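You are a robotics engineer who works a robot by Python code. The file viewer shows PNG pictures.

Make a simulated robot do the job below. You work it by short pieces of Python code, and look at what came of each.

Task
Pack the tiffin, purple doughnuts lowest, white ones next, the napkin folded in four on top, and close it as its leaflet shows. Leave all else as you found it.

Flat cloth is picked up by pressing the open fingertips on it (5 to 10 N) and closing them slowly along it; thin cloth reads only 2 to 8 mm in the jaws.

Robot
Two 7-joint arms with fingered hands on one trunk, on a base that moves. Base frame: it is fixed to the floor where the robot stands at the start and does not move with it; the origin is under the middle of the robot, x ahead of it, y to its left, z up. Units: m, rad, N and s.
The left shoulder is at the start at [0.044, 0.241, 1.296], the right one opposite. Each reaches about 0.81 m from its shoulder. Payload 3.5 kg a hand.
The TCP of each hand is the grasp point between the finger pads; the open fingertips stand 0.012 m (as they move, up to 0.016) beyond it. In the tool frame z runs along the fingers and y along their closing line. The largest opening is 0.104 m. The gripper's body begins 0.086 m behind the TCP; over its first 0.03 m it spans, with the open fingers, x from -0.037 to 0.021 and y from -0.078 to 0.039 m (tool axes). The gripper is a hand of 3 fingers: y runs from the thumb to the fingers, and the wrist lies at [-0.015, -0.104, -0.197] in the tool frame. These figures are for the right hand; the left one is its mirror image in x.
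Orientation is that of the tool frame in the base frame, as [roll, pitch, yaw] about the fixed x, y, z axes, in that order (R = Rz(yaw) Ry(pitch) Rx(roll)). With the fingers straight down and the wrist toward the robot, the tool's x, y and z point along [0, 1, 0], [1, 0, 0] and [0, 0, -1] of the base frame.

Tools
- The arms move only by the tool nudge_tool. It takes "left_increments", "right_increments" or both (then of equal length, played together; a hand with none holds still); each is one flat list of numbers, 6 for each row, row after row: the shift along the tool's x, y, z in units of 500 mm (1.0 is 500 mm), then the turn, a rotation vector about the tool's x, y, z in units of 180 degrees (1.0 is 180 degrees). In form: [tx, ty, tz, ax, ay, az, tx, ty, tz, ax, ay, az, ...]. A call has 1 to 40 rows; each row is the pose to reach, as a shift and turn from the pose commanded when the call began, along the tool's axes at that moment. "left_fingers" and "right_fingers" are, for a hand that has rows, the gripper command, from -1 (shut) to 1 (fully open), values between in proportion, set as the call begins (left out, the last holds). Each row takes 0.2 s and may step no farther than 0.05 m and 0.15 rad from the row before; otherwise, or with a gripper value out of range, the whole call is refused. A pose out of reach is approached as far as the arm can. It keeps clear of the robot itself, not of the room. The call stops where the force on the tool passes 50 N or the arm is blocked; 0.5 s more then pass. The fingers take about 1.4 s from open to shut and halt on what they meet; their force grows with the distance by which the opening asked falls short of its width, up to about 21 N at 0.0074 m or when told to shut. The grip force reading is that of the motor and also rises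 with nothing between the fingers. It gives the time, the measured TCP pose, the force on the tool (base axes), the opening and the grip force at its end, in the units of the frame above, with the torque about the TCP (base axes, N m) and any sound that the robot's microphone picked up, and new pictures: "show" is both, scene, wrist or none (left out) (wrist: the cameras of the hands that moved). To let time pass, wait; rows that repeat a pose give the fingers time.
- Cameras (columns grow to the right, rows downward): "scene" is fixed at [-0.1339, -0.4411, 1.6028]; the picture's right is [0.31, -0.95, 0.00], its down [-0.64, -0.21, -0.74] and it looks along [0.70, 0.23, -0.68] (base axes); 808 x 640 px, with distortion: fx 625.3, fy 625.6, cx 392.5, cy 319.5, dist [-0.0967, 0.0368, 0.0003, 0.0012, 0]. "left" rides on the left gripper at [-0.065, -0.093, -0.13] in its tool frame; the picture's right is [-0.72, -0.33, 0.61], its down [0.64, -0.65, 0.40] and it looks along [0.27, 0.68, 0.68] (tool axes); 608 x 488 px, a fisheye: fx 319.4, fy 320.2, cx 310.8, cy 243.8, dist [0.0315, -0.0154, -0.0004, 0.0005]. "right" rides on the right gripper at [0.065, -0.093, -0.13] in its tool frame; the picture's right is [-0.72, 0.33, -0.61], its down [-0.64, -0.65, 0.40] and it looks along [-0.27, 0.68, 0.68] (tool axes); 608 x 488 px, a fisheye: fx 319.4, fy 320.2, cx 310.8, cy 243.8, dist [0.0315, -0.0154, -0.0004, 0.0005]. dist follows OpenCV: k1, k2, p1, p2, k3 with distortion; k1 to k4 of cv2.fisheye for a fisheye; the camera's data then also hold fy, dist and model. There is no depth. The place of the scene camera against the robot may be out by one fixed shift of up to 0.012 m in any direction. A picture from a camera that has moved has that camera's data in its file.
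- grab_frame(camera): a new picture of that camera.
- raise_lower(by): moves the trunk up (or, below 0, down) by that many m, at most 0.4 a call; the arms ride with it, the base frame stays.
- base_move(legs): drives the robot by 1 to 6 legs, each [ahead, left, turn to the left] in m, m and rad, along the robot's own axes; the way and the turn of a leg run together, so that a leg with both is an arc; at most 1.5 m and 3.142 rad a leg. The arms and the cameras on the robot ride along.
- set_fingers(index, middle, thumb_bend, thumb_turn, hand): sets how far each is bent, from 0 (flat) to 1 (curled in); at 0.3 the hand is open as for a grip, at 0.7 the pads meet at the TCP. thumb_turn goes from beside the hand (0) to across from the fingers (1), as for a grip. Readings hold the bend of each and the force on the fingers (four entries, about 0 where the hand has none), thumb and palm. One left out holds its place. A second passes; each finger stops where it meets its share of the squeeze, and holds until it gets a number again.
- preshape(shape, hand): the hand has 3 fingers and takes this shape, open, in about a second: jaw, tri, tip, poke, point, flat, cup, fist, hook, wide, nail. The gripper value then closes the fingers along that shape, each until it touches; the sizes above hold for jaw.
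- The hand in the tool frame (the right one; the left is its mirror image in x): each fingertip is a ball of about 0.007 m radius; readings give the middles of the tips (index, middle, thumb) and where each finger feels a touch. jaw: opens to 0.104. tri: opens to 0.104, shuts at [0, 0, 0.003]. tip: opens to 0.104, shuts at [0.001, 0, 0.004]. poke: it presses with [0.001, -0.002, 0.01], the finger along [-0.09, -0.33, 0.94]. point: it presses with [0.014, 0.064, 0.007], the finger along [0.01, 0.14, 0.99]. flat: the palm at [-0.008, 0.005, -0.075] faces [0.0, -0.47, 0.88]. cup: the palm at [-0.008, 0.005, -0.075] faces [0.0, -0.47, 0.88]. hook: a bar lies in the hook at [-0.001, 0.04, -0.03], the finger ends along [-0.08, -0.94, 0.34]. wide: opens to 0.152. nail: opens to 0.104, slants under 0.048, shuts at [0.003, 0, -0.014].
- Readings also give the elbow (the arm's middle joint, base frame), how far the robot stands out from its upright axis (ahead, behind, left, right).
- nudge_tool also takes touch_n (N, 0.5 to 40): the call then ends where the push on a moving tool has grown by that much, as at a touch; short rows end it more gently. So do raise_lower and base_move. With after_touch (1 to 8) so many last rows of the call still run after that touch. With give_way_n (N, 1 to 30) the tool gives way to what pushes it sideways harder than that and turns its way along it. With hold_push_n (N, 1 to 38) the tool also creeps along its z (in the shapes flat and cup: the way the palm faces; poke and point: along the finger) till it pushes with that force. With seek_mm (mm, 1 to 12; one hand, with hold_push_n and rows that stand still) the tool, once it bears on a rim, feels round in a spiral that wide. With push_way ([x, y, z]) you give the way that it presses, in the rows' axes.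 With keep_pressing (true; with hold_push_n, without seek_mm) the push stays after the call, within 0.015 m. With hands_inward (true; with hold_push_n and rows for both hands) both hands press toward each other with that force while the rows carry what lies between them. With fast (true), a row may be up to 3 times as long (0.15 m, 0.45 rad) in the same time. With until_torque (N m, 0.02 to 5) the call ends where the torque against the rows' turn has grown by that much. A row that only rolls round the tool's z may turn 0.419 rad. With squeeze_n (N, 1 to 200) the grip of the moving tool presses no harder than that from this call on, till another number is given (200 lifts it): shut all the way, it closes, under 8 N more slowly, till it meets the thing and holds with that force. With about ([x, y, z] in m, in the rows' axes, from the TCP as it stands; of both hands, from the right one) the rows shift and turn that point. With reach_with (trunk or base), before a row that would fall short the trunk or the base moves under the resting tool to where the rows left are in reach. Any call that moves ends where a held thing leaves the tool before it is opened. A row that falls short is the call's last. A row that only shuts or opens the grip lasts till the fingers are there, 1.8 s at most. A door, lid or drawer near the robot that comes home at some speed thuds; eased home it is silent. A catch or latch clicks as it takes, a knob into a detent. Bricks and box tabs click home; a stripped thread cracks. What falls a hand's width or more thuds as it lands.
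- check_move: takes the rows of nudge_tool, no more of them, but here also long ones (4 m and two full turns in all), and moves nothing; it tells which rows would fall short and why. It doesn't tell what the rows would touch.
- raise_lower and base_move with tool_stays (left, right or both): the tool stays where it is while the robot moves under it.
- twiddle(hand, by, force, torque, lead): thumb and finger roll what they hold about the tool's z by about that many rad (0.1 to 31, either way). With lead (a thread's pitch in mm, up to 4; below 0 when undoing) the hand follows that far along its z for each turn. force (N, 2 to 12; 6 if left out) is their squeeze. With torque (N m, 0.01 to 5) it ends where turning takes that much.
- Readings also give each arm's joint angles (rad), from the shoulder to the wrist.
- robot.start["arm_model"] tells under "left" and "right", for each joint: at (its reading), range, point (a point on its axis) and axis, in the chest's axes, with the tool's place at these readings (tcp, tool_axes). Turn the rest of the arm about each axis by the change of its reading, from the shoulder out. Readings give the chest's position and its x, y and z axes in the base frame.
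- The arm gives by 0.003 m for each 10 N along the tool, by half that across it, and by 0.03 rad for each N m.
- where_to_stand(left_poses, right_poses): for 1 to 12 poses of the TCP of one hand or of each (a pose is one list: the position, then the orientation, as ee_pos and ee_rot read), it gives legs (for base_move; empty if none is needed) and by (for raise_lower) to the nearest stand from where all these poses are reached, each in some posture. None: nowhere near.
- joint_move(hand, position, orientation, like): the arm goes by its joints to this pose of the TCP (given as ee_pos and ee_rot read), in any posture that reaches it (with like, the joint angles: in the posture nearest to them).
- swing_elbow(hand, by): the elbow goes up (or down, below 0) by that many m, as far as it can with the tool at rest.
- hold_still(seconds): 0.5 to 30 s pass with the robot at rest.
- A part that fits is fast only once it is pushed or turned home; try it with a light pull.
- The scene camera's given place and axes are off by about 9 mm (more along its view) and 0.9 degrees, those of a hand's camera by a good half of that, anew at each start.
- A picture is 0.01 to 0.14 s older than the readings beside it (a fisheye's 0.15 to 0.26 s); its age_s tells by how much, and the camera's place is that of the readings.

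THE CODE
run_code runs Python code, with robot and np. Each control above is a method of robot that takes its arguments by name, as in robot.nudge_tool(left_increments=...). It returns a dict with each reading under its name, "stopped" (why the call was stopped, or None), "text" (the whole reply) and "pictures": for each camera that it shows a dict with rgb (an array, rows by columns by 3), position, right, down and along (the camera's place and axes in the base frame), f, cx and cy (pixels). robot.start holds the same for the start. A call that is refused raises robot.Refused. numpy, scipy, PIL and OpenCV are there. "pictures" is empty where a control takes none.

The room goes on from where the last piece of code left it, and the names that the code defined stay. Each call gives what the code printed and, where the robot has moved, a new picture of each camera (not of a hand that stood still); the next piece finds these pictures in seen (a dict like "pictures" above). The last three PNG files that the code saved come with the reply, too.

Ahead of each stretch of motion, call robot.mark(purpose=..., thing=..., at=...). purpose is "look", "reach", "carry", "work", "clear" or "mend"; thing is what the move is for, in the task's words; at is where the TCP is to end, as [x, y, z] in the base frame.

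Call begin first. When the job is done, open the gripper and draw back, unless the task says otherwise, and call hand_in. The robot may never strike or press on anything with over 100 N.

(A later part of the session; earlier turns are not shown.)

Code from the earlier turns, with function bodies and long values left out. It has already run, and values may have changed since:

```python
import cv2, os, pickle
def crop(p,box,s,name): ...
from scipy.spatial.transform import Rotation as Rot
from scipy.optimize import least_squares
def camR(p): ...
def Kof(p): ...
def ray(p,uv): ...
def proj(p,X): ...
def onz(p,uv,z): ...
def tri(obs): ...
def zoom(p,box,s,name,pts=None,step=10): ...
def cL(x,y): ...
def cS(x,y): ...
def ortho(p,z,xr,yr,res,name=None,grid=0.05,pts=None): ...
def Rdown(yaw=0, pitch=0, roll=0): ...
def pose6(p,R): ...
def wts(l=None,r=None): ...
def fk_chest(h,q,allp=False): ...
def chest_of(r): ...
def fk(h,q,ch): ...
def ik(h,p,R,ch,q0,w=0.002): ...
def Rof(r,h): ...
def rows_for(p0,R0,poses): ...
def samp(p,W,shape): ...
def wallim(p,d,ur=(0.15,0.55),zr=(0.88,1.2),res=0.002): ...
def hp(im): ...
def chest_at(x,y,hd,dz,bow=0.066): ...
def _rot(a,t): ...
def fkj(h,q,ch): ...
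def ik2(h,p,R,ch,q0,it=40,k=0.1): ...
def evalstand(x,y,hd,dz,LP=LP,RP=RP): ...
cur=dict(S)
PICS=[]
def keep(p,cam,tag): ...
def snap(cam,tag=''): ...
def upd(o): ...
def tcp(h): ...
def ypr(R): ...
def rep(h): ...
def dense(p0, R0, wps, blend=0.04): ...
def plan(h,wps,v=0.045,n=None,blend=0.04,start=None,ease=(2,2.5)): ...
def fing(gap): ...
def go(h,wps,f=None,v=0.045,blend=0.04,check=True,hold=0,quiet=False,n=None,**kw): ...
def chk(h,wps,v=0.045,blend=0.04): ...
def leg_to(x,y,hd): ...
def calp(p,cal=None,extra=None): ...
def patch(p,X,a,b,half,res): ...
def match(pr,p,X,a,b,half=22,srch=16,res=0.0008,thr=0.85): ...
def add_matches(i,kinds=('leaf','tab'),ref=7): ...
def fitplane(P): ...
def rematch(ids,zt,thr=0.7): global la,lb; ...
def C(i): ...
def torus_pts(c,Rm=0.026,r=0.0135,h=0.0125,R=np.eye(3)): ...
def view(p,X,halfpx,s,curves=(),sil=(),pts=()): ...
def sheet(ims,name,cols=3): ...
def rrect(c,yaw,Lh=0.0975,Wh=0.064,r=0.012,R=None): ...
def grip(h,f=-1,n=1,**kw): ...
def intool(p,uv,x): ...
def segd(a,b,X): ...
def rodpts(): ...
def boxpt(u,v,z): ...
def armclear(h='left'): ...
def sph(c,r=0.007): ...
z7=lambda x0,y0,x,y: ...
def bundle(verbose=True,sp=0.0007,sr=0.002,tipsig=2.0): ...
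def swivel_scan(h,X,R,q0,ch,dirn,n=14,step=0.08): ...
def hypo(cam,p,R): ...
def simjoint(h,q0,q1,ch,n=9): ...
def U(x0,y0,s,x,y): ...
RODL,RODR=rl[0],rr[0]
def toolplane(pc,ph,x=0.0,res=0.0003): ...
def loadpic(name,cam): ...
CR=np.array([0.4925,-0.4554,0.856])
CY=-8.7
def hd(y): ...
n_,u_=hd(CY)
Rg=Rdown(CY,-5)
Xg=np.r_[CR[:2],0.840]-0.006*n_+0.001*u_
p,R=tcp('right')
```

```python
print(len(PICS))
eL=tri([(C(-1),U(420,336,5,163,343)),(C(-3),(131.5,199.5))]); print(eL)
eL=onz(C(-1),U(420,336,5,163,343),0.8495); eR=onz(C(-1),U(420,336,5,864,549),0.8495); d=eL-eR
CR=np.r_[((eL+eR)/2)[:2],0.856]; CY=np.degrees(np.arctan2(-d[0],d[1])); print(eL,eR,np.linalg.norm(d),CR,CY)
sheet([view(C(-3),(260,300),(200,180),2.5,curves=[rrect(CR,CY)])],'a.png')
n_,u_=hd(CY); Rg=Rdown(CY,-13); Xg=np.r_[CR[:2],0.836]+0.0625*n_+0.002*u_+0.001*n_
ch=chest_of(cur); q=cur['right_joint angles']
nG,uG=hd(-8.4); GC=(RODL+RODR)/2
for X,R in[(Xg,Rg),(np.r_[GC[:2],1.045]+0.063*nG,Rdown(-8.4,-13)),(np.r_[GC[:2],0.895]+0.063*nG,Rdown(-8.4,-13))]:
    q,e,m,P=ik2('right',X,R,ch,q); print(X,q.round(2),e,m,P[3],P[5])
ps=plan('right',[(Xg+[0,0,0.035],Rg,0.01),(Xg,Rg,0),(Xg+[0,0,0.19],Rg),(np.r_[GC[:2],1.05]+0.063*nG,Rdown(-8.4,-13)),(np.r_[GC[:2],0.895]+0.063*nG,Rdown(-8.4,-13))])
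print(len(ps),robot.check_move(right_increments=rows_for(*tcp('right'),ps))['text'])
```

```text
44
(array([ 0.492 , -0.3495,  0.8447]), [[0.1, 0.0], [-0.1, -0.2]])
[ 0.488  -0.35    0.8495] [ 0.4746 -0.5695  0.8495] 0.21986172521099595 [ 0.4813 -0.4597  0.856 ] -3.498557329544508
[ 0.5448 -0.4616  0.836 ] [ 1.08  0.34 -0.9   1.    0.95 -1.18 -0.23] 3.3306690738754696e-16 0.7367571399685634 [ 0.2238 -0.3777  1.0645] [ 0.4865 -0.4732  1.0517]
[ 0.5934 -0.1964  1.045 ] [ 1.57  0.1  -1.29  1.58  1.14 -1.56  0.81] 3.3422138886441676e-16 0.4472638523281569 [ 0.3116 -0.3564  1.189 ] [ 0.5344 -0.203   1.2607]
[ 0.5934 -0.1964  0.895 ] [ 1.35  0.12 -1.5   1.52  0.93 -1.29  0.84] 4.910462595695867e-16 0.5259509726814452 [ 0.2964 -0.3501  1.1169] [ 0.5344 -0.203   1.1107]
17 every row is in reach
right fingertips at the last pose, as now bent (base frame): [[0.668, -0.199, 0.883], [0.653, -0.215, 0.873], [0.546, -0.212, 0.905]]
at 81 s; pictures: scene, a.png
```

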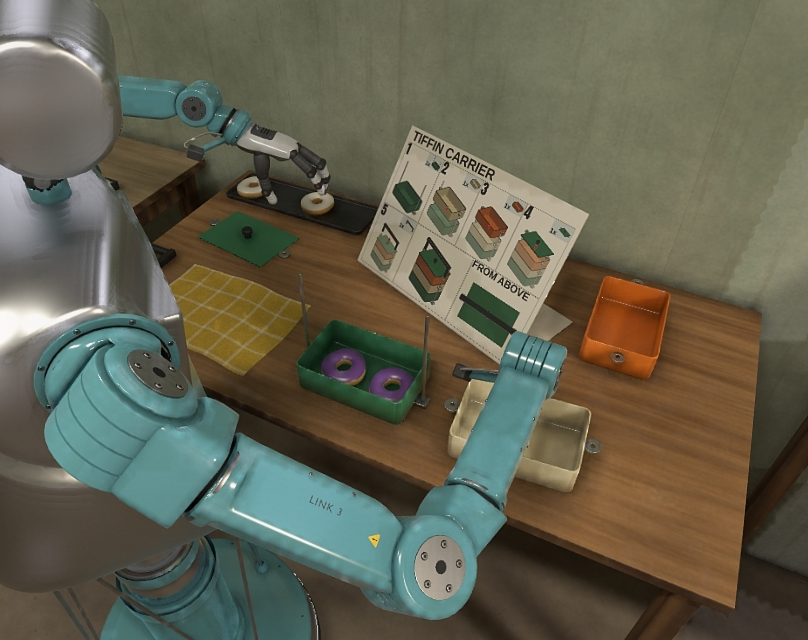

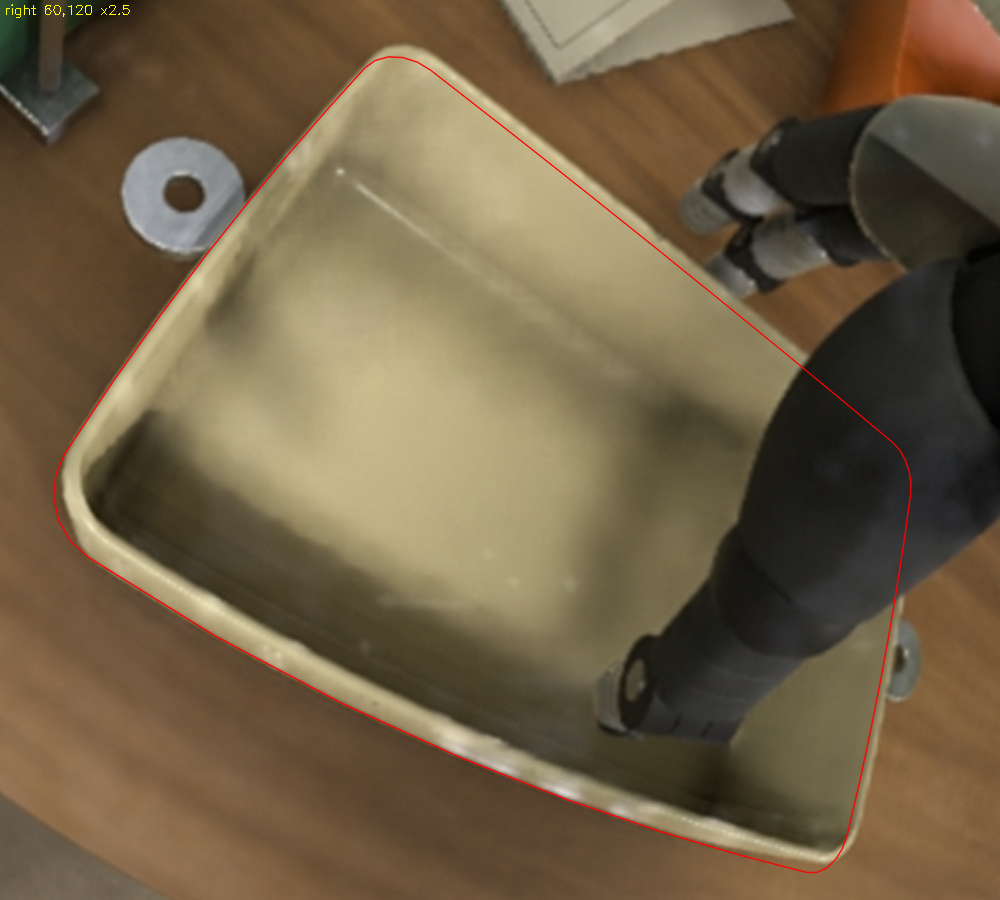

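```python
CR=CR+0.003*n_; Xg=np.r_[CR[:2],0.836]+0.0635*n_+0.002*u_
robot.mark(purpose='mend',thing='cream tier',at=list(map(float,Xg)))
go('right',[(Xg+[0,0,0.03],Rg)],v=0.035,quiet=True)
go('right',[(Xg,Rg)],f=-0.55,v=0.009,hold=1); print(cur['right_fingertips'],cur['right_shape'])
grip('right',-1,n=2); print(cur.get('right_touch'))
snap('right','cream held'); snap('left','cream held'); snap('scene','cream held')
```

```text
right t=84.1 stop: None | p [ 0.5475 -0.4605  0.8357] ypr [ -3.57 -12.93   0.12] F [0.3, 0.8, 0.6] M [-0.01, -0.01, -0.04] gap 0.0344 grip 0.0 ff [0.0, 0.0, 0.0, 0.0, 0.0, 0.0] elbow [0.2318, -0.3678, 1.0622] q [ 1.07  0.3  -0.83  0.97  0.91 -1.2  -0.26]
    ["right joints allow a turn about the tool's z of: [1.571, -0.349]"]
[[0.0064, 0.0236, 0.0044], [-0.0106, 0.0226, 0.0042], [0.0002, -0.0249, 0.0028]] wide
right t=86.4 stop: None | p [ 0.5475 -0.4607  0.8352] ypr [ -3.66 -12.87  -0.  ] F [-0.5, 0.1, 0.0] M [-0.05, -0.05, -0.03] gap 0.0 grip 21.0 ff [12.7, 7.3, 0.0, 0.0, 20.1, 0.1] elbow [0.2302, -0.3699, 1.0624] q [ 1.07  0.3  -0.83  0.97  0.91 -1.2  -0.26]
    ["right joints allow a turn about the tool's z of: [1.571, -0.349]"]
   tips [[0.0117, 0.0011, 0.0039], [-0.0109, 0.0037, 0.0025], [0.0008, -0.0099, 0.003]]
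[[0.0108, -0.0028, 0.003], [-0.0124, -0.0007, 0.0043], [0.0021, -0.0061, 0.0017]]
at 86 s; pictures: scene, right
```

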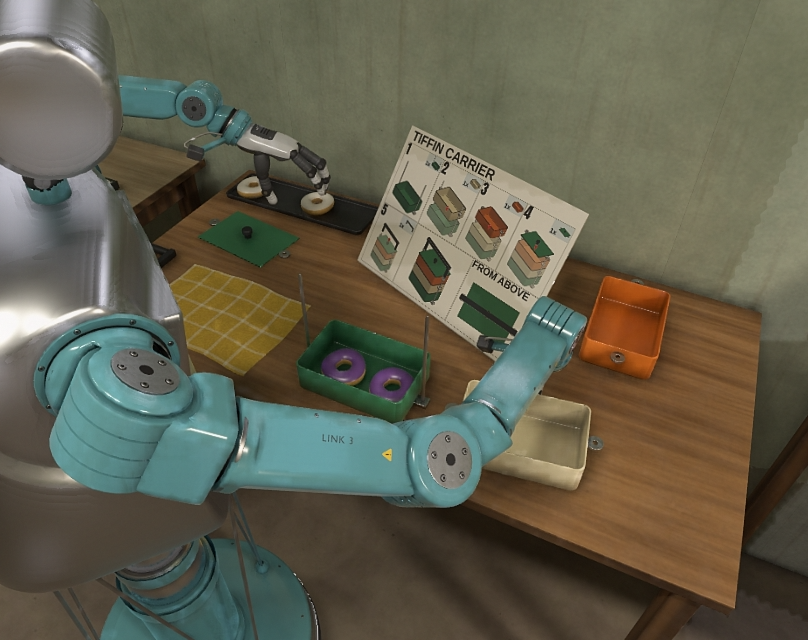

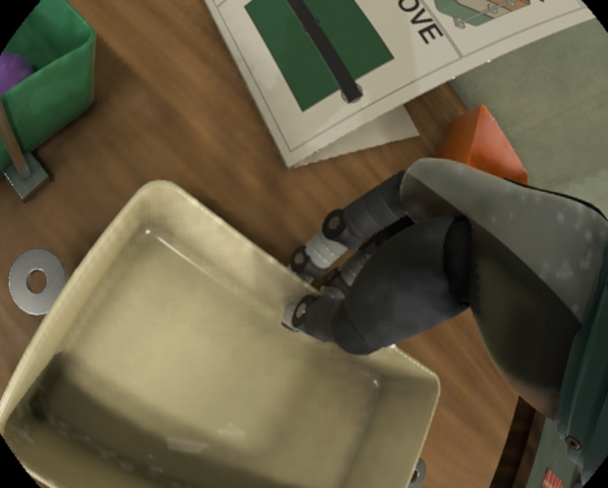

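```python
robot.mark(purpose='carry',thing='cream tier',at=[0.594,-0.196,0.895])
p,R=tcp('right')
go('right',[(p+[0,0,0.06],R)],v=0.015); print(cur['right_fingertips'],cur.get('right_touch'))
snap('right','cream lift'); snap('left','cream lift'); snap('scene','cream lift')
c0=CR+[0,0,0.06]; cv=[rrect(c0,CY),rrect(c0-[0,0,0.057],CY)]
sheet([view(C(-2),c0,(70,70),6,curves=cv),view(C(-1),c0,(100,80),5,curves=cv),view(C(-3),(230,320),(230,170),2.2,curves=cv[:1])],'a.png',2)
```

```text
right t=87.9 stop: None | p [ 0.5493 -0.4616  0.8966] ypr [ -3.64 -12.93  -0.18] F [0.3, 0.5, -1.9] M [0.03, -0.14, 0.01] gap 0.0007 grip 21.5 ff [12.1, 7.7, 0.0, 0.0, 19.9, 0.1] elbow [0.229, -0.3812, 1.0814] q [ 1.14  0.34 -0.8   1.1   0.92 -1.35 -0.19]
    ["right joints allow a turn about the tool's z of: [1.745, -0.524]"]
[[0.0074, 0.002, 0.0028], [-0.0104, 0.004, 0.0026], [0.0008, -0.0099, 0.003]] [[0.0083, -0.0021, 0.0046], [-0.0101, -0.0011, 0.0054], [0.0011, -0.0045, 0.0006]]
at 88 s; pictures: scene, right
```

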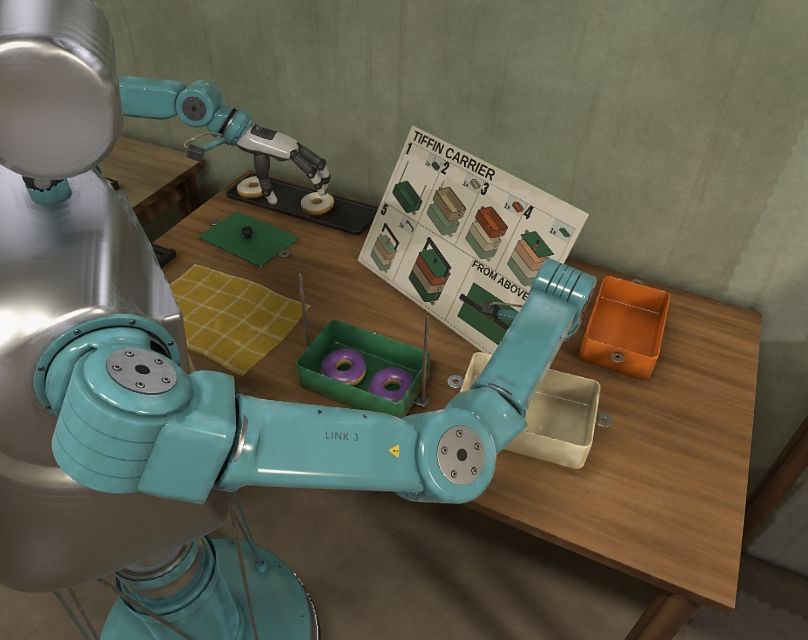

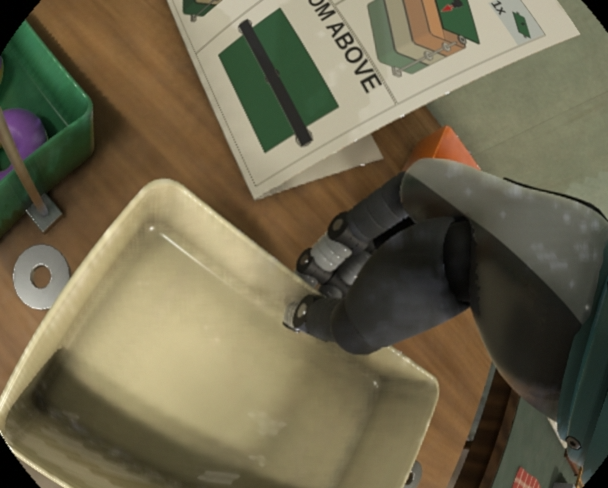

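```python
from scipy.ndimage import map_coordinates, gaussian_filter1d
def circ(c,r,n=40): t=np.linspace(0,2*np.pi,n); return np.array(c)+np.c_[r*np.cos(t),r*np.sin(t),0*t]
TIER=dict(Lh=0.0978,Wh=0.0638,ez=-0.0065,er=0.0122,H=0.057)
def tier_curves(c,R,T=TIER,bottom=False):
    cs=[rrect((0,0,0),0,T['Lh'],T['Wh'],0.013)]+[circ((0,s*0.11,T['ez']),r) for s in(1,-1) for r in(T['er'],0.004)]
    if bottom: cs.append(rrect((0,0,-T['H']),0,T['Lh'],T['Wh'],0.013))
    return [np.array(c)+x@R.T for x in cs]
c0=CR+[0,0,0.06]; R0_=Rot.from_euler('z',CY+2,degrees=True).as_matrix(); cv=tier_curves(c0,R0_)
ir,il,isn=len(PICS)-3,len(PICS)-2,len(PICS)-1; print(ir,il,isn)
sheet([view(C(il),c0,(70,70),6,curves=cv),view(C(isn),c0,(90,70),6,curves=cv)],'a.png',2)
sheet([view(C(ir),(230,330),(230,160),3,curves=cv)],'b.png')
```

```text
47 48 49
at 88 s; pictures: b.png
```

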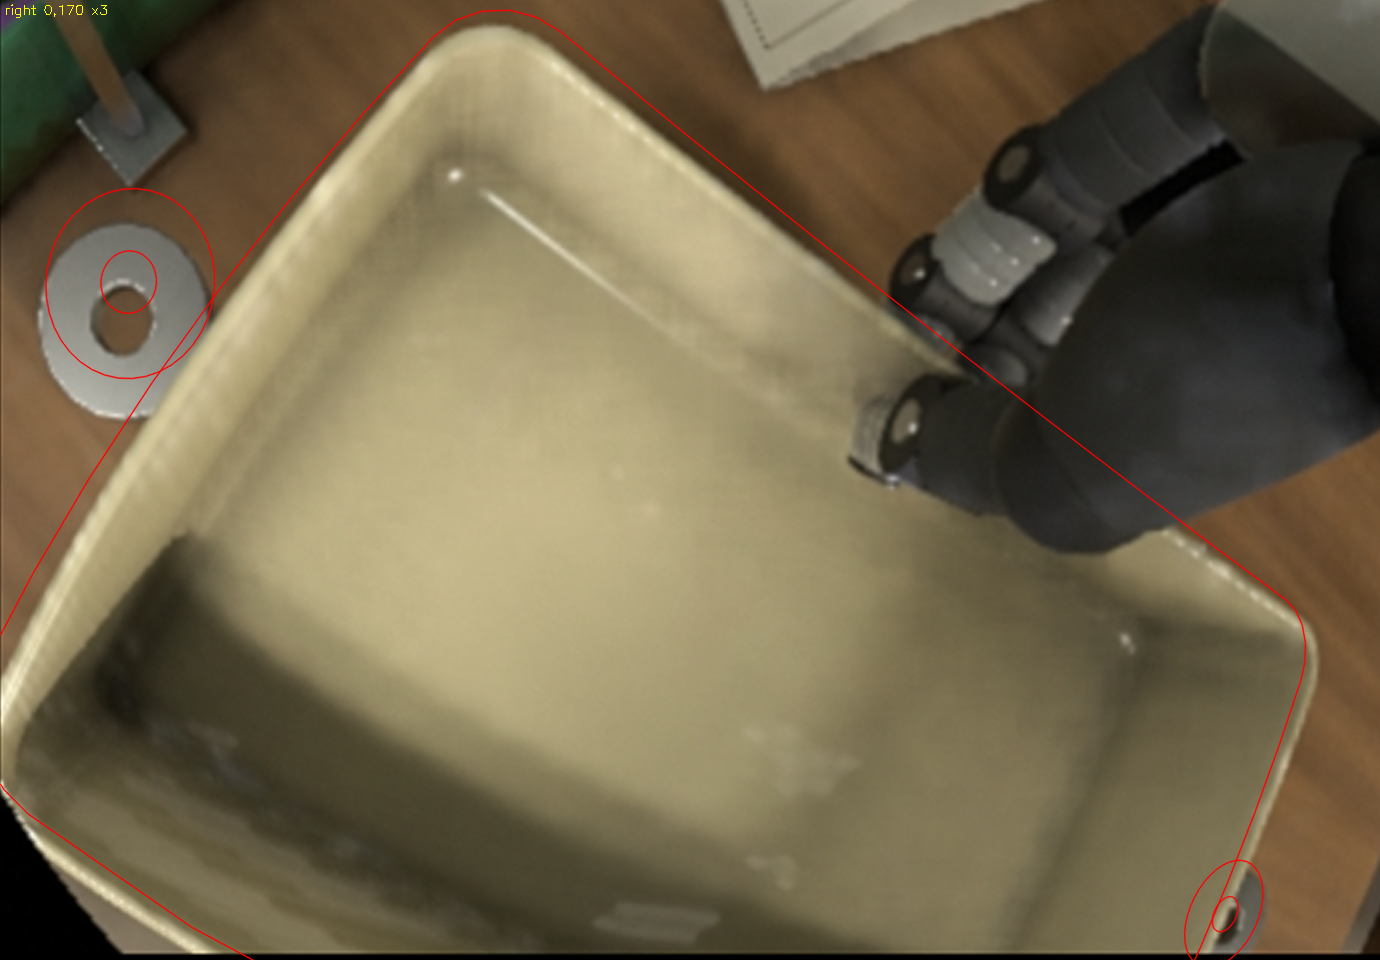

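```python
def tier_model(T):
    # points, tangents, outward normals, kind
    P=[];N=[];K=[]
    for s in(1,-1):
        for y in np.linspace(-0.082,0.082,28): P.append([s*T['Wh'],y,-0.0005]);N.append([s,0,0]);K.append(0)
        for x in np.linspace(-0.048,0.048,18): P.append([x,s*T['Lh'],-0.0005]);N.append([0,s,0]);K.append(0)
        for t in np.linspace(0,2*np.pi,28,endpoint=False):
            n=np.array([np.cos(t),np.sin(t),0])
            if n[1]*s>-0.6: P.append(np.array([0,s*0.11,T['ez']])+T['er']*n);N.append(n);K.append(1)
    return np.array(P),np.array(N,float),np.array(K)
def edge_obs(p,X,Nw,w):
    u=proj(p,X); t=np.cross([0,0,1.],Nw); du=proj(p,X+1e-4*t)-u; du/=np.linalg.norm(du,axis=1)[:,None]; n=np.c_[du[:,1],-du[:,0]]
    s=np.arange(-w-2,w+2.01,0.25); im=p['rgb'].astype(np.float32); g=0
    for ch_ in range(3):
        pr=0
        for o in(-0.7,0,0.7):
            Q=u[:,None,:]+s[None,:,None]*n[:,None,:]+o*du[:,None,:]; pr=pr+map_coordinates(im[:,:,ch_],[Q[...,1],Q[...,0]],order=1,mode='nearest')
        g=g+gaussian_filter1d(pr/3,2.0,axis=1,order=1)**2
    g=np.sqrt(g)[:,8:-8]*4; s=s[8:-8]; k=(g*np.exp(-0.5*(s/w)**2)).argmax(1); H,W=im.shape[:2]
    ok=(k>0)&(k<len(s)-1)&(g[np.arange(len(k)),k]>7)&(u[:,0]>w)&(u[:,0]<W-w)&(u[:,1]>w)&(u[:,1]<H-w)
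    return u+s[k][:,None]*n,n,ok
def fit_tier(cams,c,R,T=TIER,ws=(8,5,3,2,2),free=(),model=tier_model,verbose=True):
    T=dict(T); c=np.array(c,float)
    for w in ws:
        P,N,K=model(T); obs=[]
        for p in cams:
            X=c+P@R.T; Nw=N@R.T; dist=np.linalg.norm(X-p['position'],axis=1)
            u,n,ok=edge_obs(p,X,Nw,max(1.5,w*min(1,0.35/np.median(dist))))
            away=((X-p['position'])*Nw).sum(1)/dist
            ok&=np.where(K==0,away>0.0,away>-0.35); obs.append((u,n,ok))
        def res(x):
            T2=dict(T); T2.update({k:T[k]+x[6+j] for j,k in enumerate(free)}); P2=model(T2)[0]
            X=c+x[:3]+P2@(cv2.Rodrigues(x[3:6])[0]@R).T
            return np.concatenate([(((proj(p,X)-u)*n).sum(1))[ok] for p,(u,n,ok) in zip(cams,obs)]+[x[3:6]*3,x[:3]*50,x[6:]*200])
        s=least_squares(res,np.zeros(6+len(free)),loss='cauchy',f_scale=max(0.4,w/6),x_scale=0.001)
        c=c+s.x[:3]; R=cv2.Rodrigues(s.x[3:6])[0]@R; T.update({k:T[k]+s.x[6+j] for j,k in enumerate(free)})
    if verbose: print('fit c',c,'yaw,pitch,roll',Rot.from_matrix(R).as_euler('ZYX',degrees=True).round(2),'n',[int(o[2].sum()) for o in obs],'med %.2f'%np.median(np.abs(s.fun)),{k:round(T[k],4) for k in free})
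    return c,R,T
c1,R1,_=fit_tier([C(ir),C(il),C(isn)],c0+[-0.004,-0.003,0],R0_,ws=(12,8,5,3,2,2))
c1,R1,T1=fit_tier([C(ir),C(il),C(isn)],c1,R1,ws=(3,2,2),free=('Lh','Wh','ez','er'))
cv=tier_curves(c1,R1,T1)
sheet([view(C(il),c0,(70,70),6,curves=cv),view(C(isn),c0,(90,70),5.5,curves=cv)],'a.png',2)
sheet([view(C(ir),(230,330),(230,160),3,curves=cv)],'b.png')
```

```text
fit c [ 0.4803 -0.4619  0.9169] yaw,pitch,roll [-1.12 -2.87 -0.21] n [79, 64, 72] med 0.26 {}
fit c [ 0.4804 -0.4619  0.9174] yaw,pitch,roll [-1.02 -2.27 -0.14] n [81, 62, 72] med 0.25 {'Lh': np.float64(0.0977), 'Wh': np.float64(0.0638), 'ez': np.float64(-0.0077), 'er': np.float64(0.0122)}
at 88 s; pictures: a.png, b.png
```

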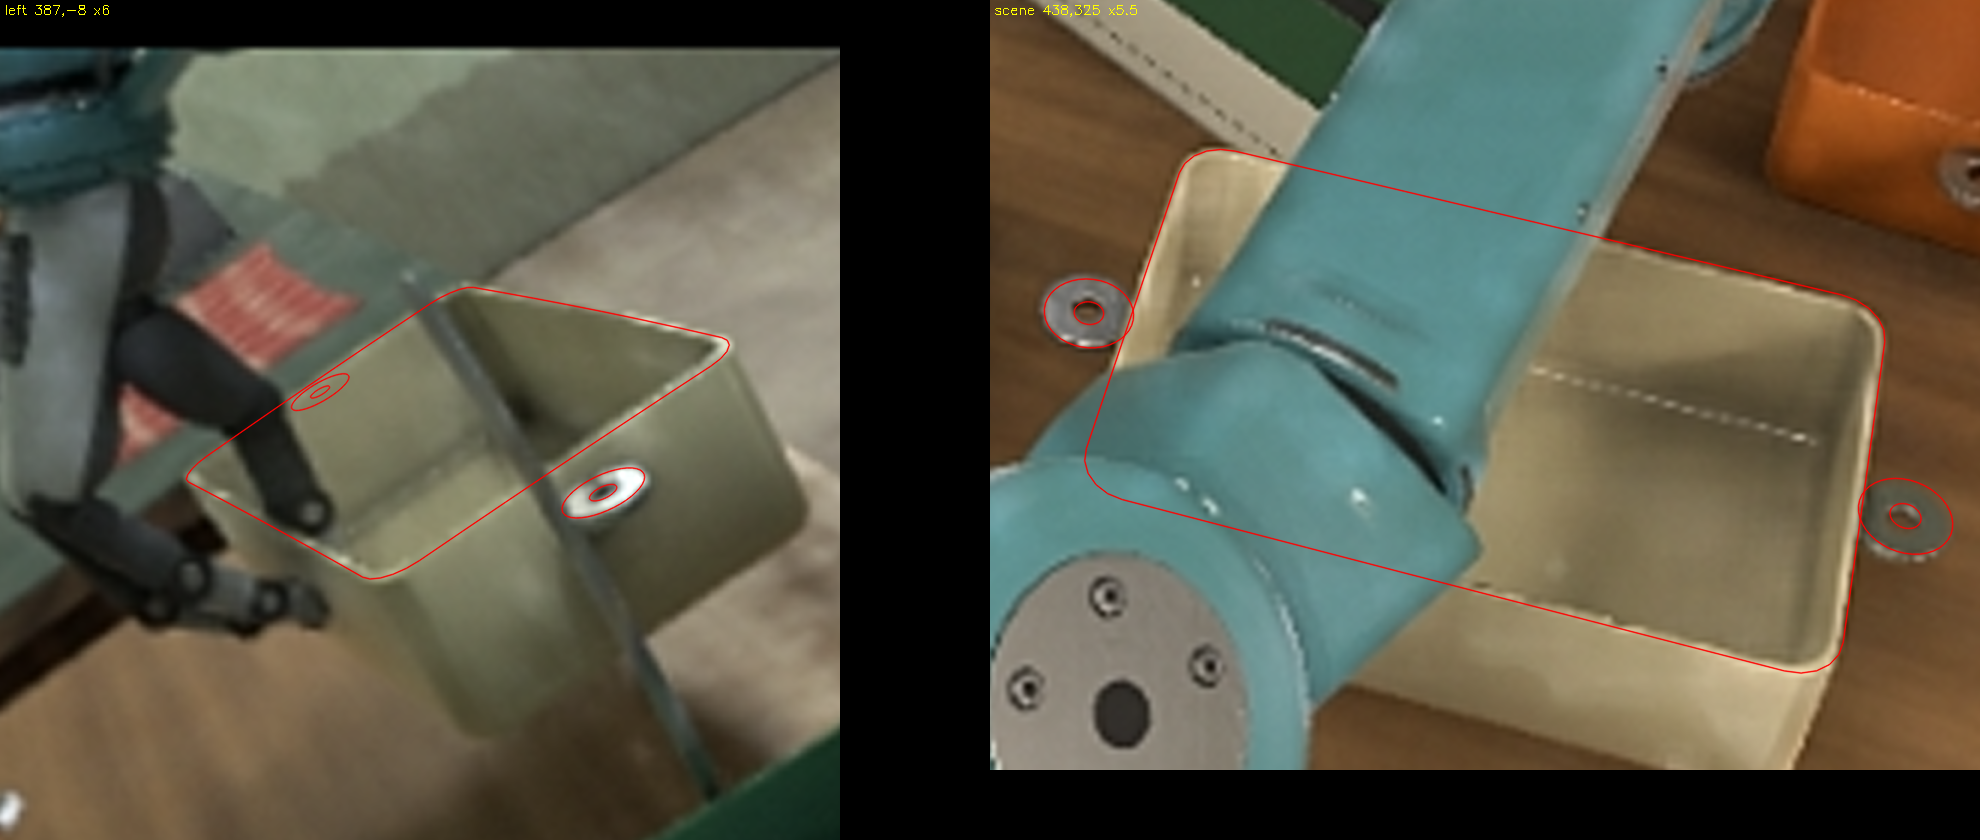

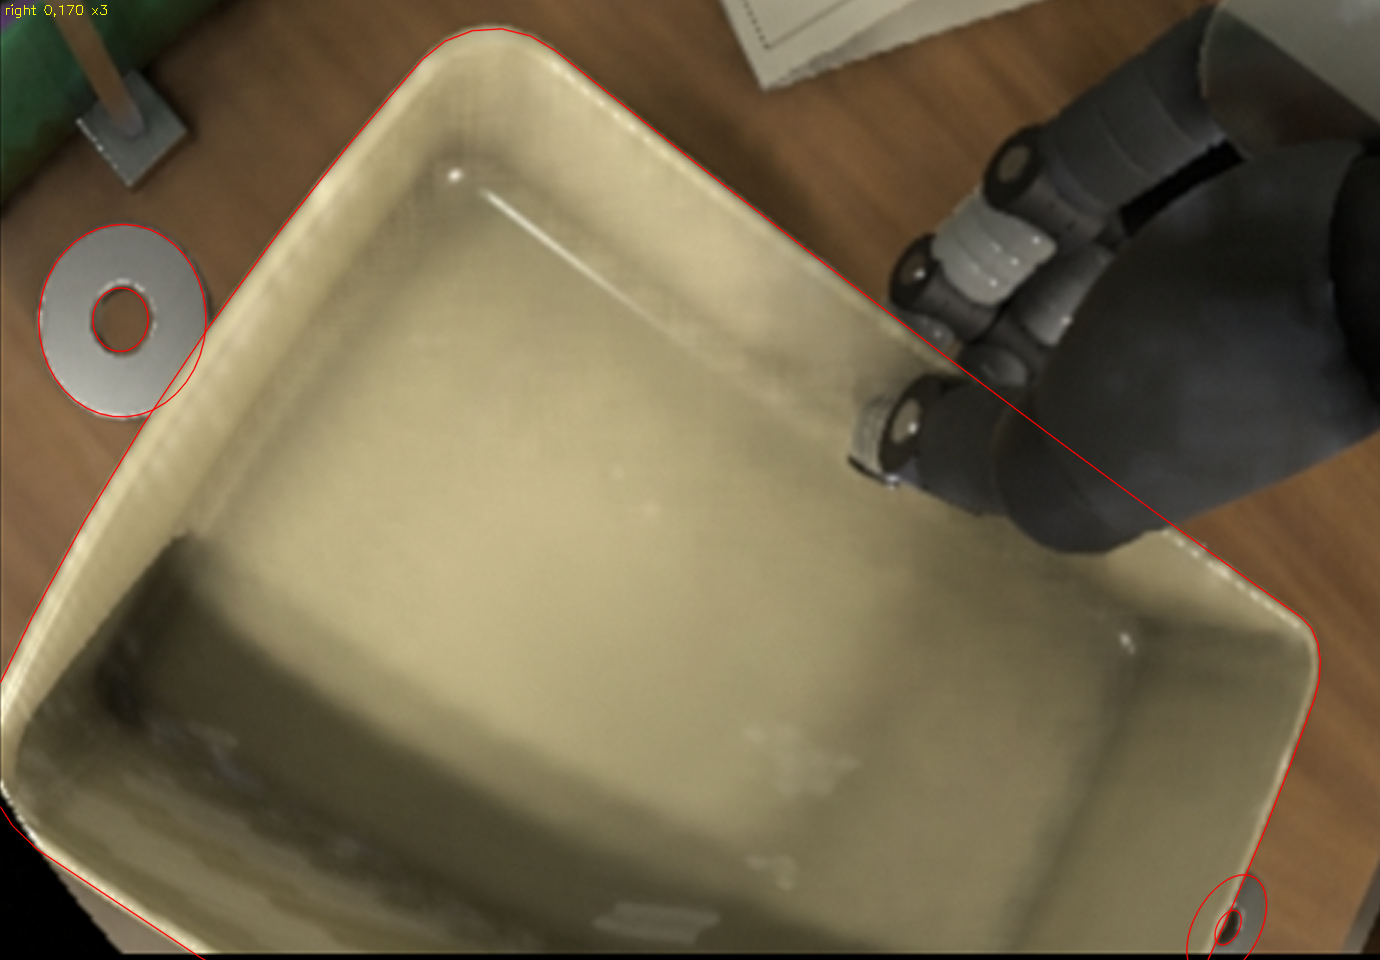

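```python
TIER=T1
def attach(h,c,R):
    p,Rh=tcp(h); return (Rh.T@(c-p),Rh.T@R)
def hand_for(att,c,R):
    Rh=R@att[1].T; return np.array(c)-Rh@att[0],Rh
def Rz(y): return Rot.from_euler('z',y,degrees=True).as_matrix()
ATT=attach('right',c1,R1); print(ATT)
GC=(RODL+RODR)/2; d=RODL-RODR; GY=np.degrees(np.arctan2(-d[0],d[1]))
def at(z,dx=0,dy=0,att=None): return hand_for(att or ATT,np.r_[GC[0]+dx,GC[1]+dy,z],Rz(GY))
p,R=tcp('right'); a,Ra=at(1.078); b,_=at(1.021)
robot.mark(purpose='carry',thing='cream tier',at=list(map(float,at(0.913)[0])))
go('right',[(np.r_[p[0]+0.005,p[1]+0.005,a[2]],Ra,0.04),(a,Ra,0.02),(b,Ra)],v=0.033)
ir=len(PICS); snap('right','cream hover'); snap('left','cream hover'); snap('scene','cream hover'); il,isn=ir+1,ir+2
p,R=tcp('right'); c2,R2,_=fit_tier([C(ir),C(il),C(isn)],p+R@ATT[0],R@ATT[1],TIER,ws=(6,4,3,2,2)); print(p+R@ATT[0],GC,GY)
def eyes(c,R,T=None): T=T or TIER; return [c+R@np.array([0,s*0.11,T['ez']]) for s in(1,-1)]
print([e-r for e,r in zip(eyes(c2,R2),(RODL,RODR))])
cv=tier_curves(c2,R2,TIER)
sheet([view(C(ir),RODL,(45,45),7,curves=cv,pts=[RODL]),view(C(il),RODL,(45,45),7,curves=cv,pts=[RODL]),view(C(isn),RODL,(30,30),10.5,curves=cv,pts=[RODL]),view(C(ir),RODR,(45,45),7,curves=cv,pts=[RODR]),view(C(il),c2,(105,105),3,curves=cv,pts=[RODR]),view(C(isn),RODR,(30,30),10.5,curves=cv,pts=[RODR])],'a.png',3)
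```

```text
(array([-0.0047, -0.0716, -0.0049]), array([[ 0.0448,  0.999 , -0.0024],
       [ 0.964 , -0.0439, -0.2622],
       [-0.2621,  0.0095, -0.965 ]]))
right t=91.6 stop: None | p [ 0.5964 -0.1943  0.9973] ypr [-10.96 -15.39   0.12] F [0.0, 0.1, -2.5] M [-0.01, -0.1, 0.03] gap 0.0007 grip 21.1 ff [12.5, 7.1, 0.0, 0.1, 19.6, 0.1] elbow [0.3156, -0.3402, 1.1466] q [ 1.44  0.06 -1.26  1.52  1.02 -1.58  0.8 ]
    ["right joints allow a turn about the tool's z of: [1.396, -1.571]"]
fit c [ 0.5317 -0.1849  1.0216] yaw,pitch,roll [-9.48  1.1   0.04] n [77, 83, 54] med 0.28 {}
[ 0.529  -0.1861  1.021 ] [ 0.5311 -0.1872  0.9984] -8.45841386599094
[array([0.0024, 0.0021, 0.0157]), array([-0.0015,  0.0025,  0.0153])]
at 92 s; pictures: scene, right, a.png
```

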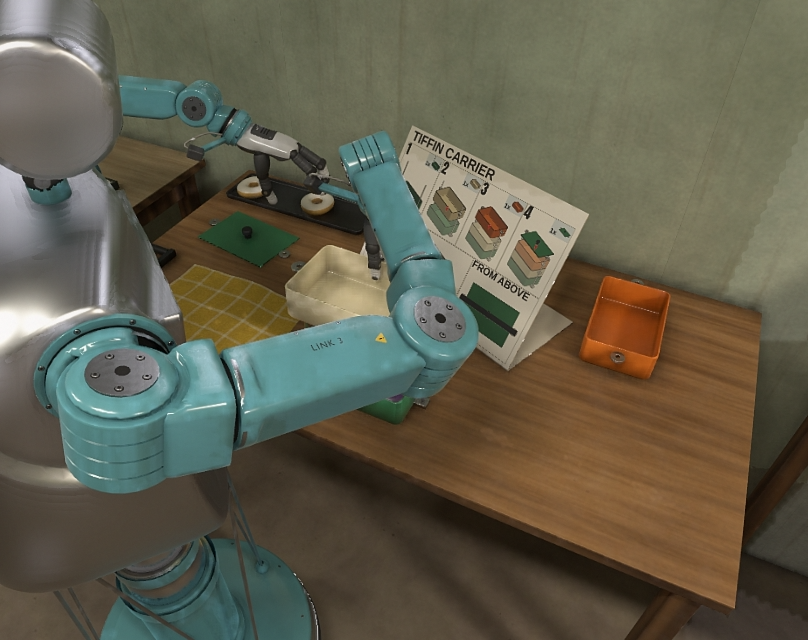

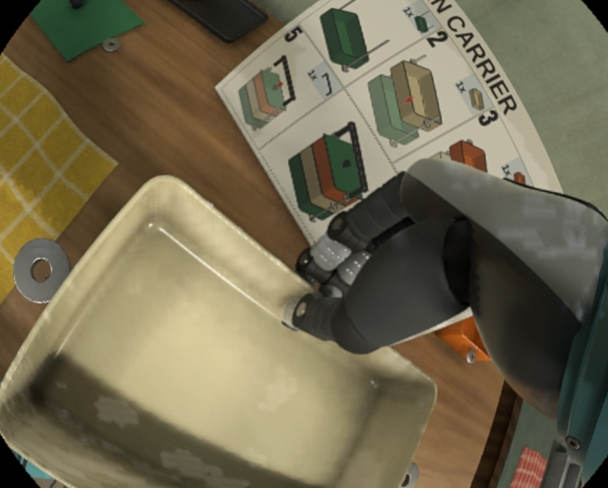

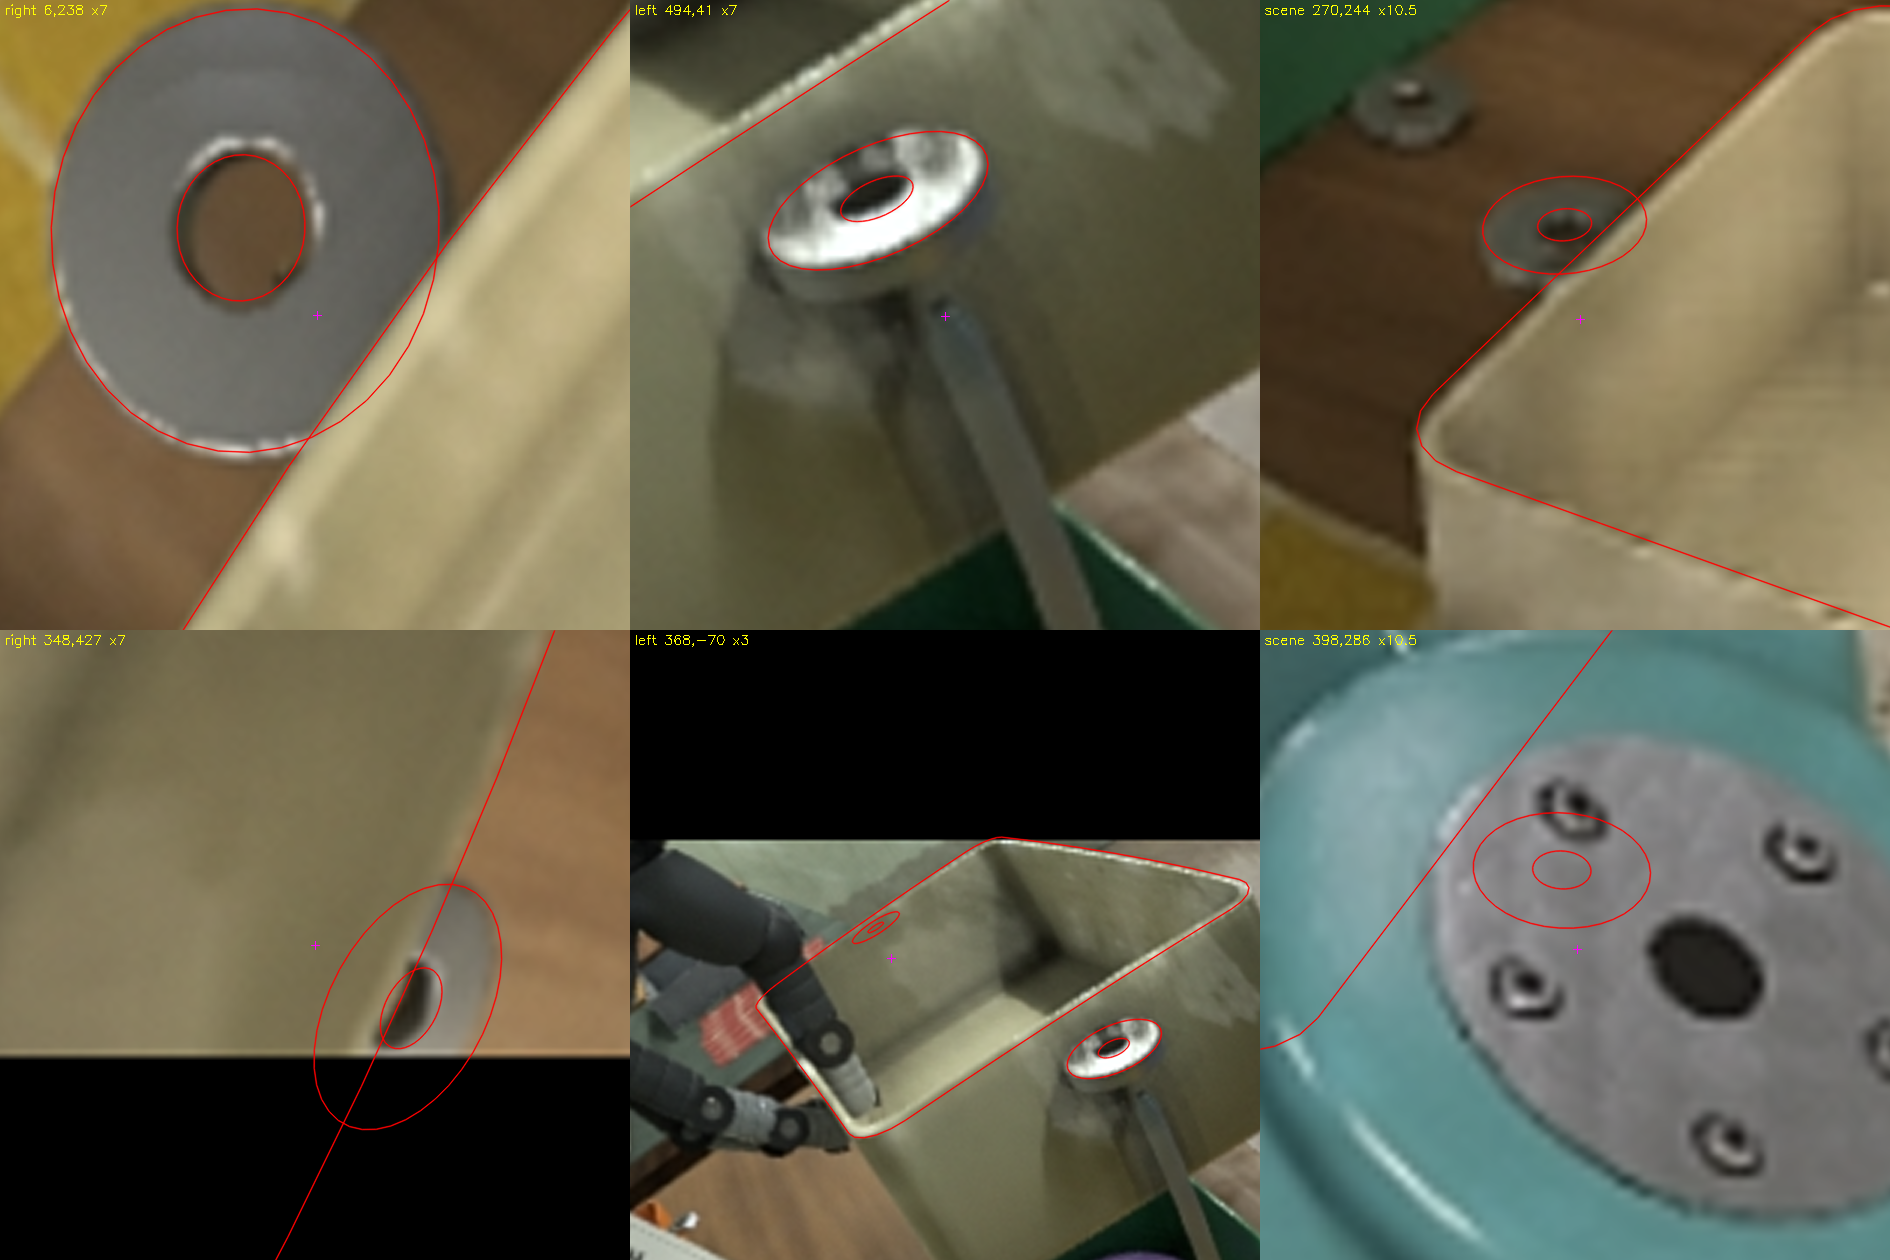

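```python
def correct(h,c,R,cdes,yawdes,level=False):
    p,Rh=tcp(h); y=Rot.from_matrix(R).as_euler('ZYX',degrees=True)[0]
    dR=Rz(yawdes)@R.T if level else Rz(yawdes-y)
    return np.array(cdes)+dR@(p-c),dR@Rh
def look_tier(tag,h='right',att=None,show=True):
    global ir,il,isn
    att=att or ATT
    ir=len(PICS); snap('right',tag); snap('left',tag); snap('scene',tag); il,isn=ir+1,ir+2
    p,R=tcp(h); c,R_,_=fit_tier([C(ir),C(il),C(isn)],p+R@att[0],R@att[1],TIER,ws=(6,4,3,2,2))
    print('eye-rod',[(e-r).round(4) for e,r in zip(eyes(c,R_),(RODL,RODR))])
    cv=tier_curves(c,R_,TIER); e=eyes(c,R_)
    if show: sheet([view(C(ir),e[0],(45,45),7,pts=[RODL]),view(C(il),e[0],(45,45),7,pts=[RODL]),view(C(isn),e[0],(30,30),10.5,pts=[RODL]),view(C(ir),e[1],(45,45),7,pts=[RODR]),view(C(il),c,(105,105),3,curves=cv,pts=[RODR]),view(C(isn),c,(90,90),3.5,curves=cv,pts=[RODR])],'a.png',3)
    return c,R_
ATT=attach('right',c2,R2)
X,Rh=correct('right',c2,R2,np.r_[GC[:2],1.0155],GY)
go('right',[(X,Rh)],n=2,check=False)
c3,R3=look_tier('cream hover2')
```

```text
right t=92.5 stop: None | p [ 0.5971 -0.1976  0.9894] ypr [ -9.91 -15.45  -0.24] F [-0.2, -1.1, -1.2] M [-0.05, -0.12, 0.01] gap 0.0 grip 21.0 ff [13.4, 6.1, 0.0, 0.0, 19.6, 0.0] elbow [0.3149, -0.3417, 1.1476] q [ 1.43  0.07 -1.27  1.51  1.01 -1.57  0.78]
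    ["right joints allow a turn about the tool's z of: [1.396, -1.571]"]
fit c [ 0.5331 -0.1868  1.0178] yaw,pitch,roll [-8.33  2.2  -2.29] n [28, 37, 36] med 0.57 {}
eye-rod [array([0.0013, 0.0002, 0.0075]), array([ 0.0021, -0.    ,  0.016 ])]
at 93 s; pictures: scene, right, a.png
```

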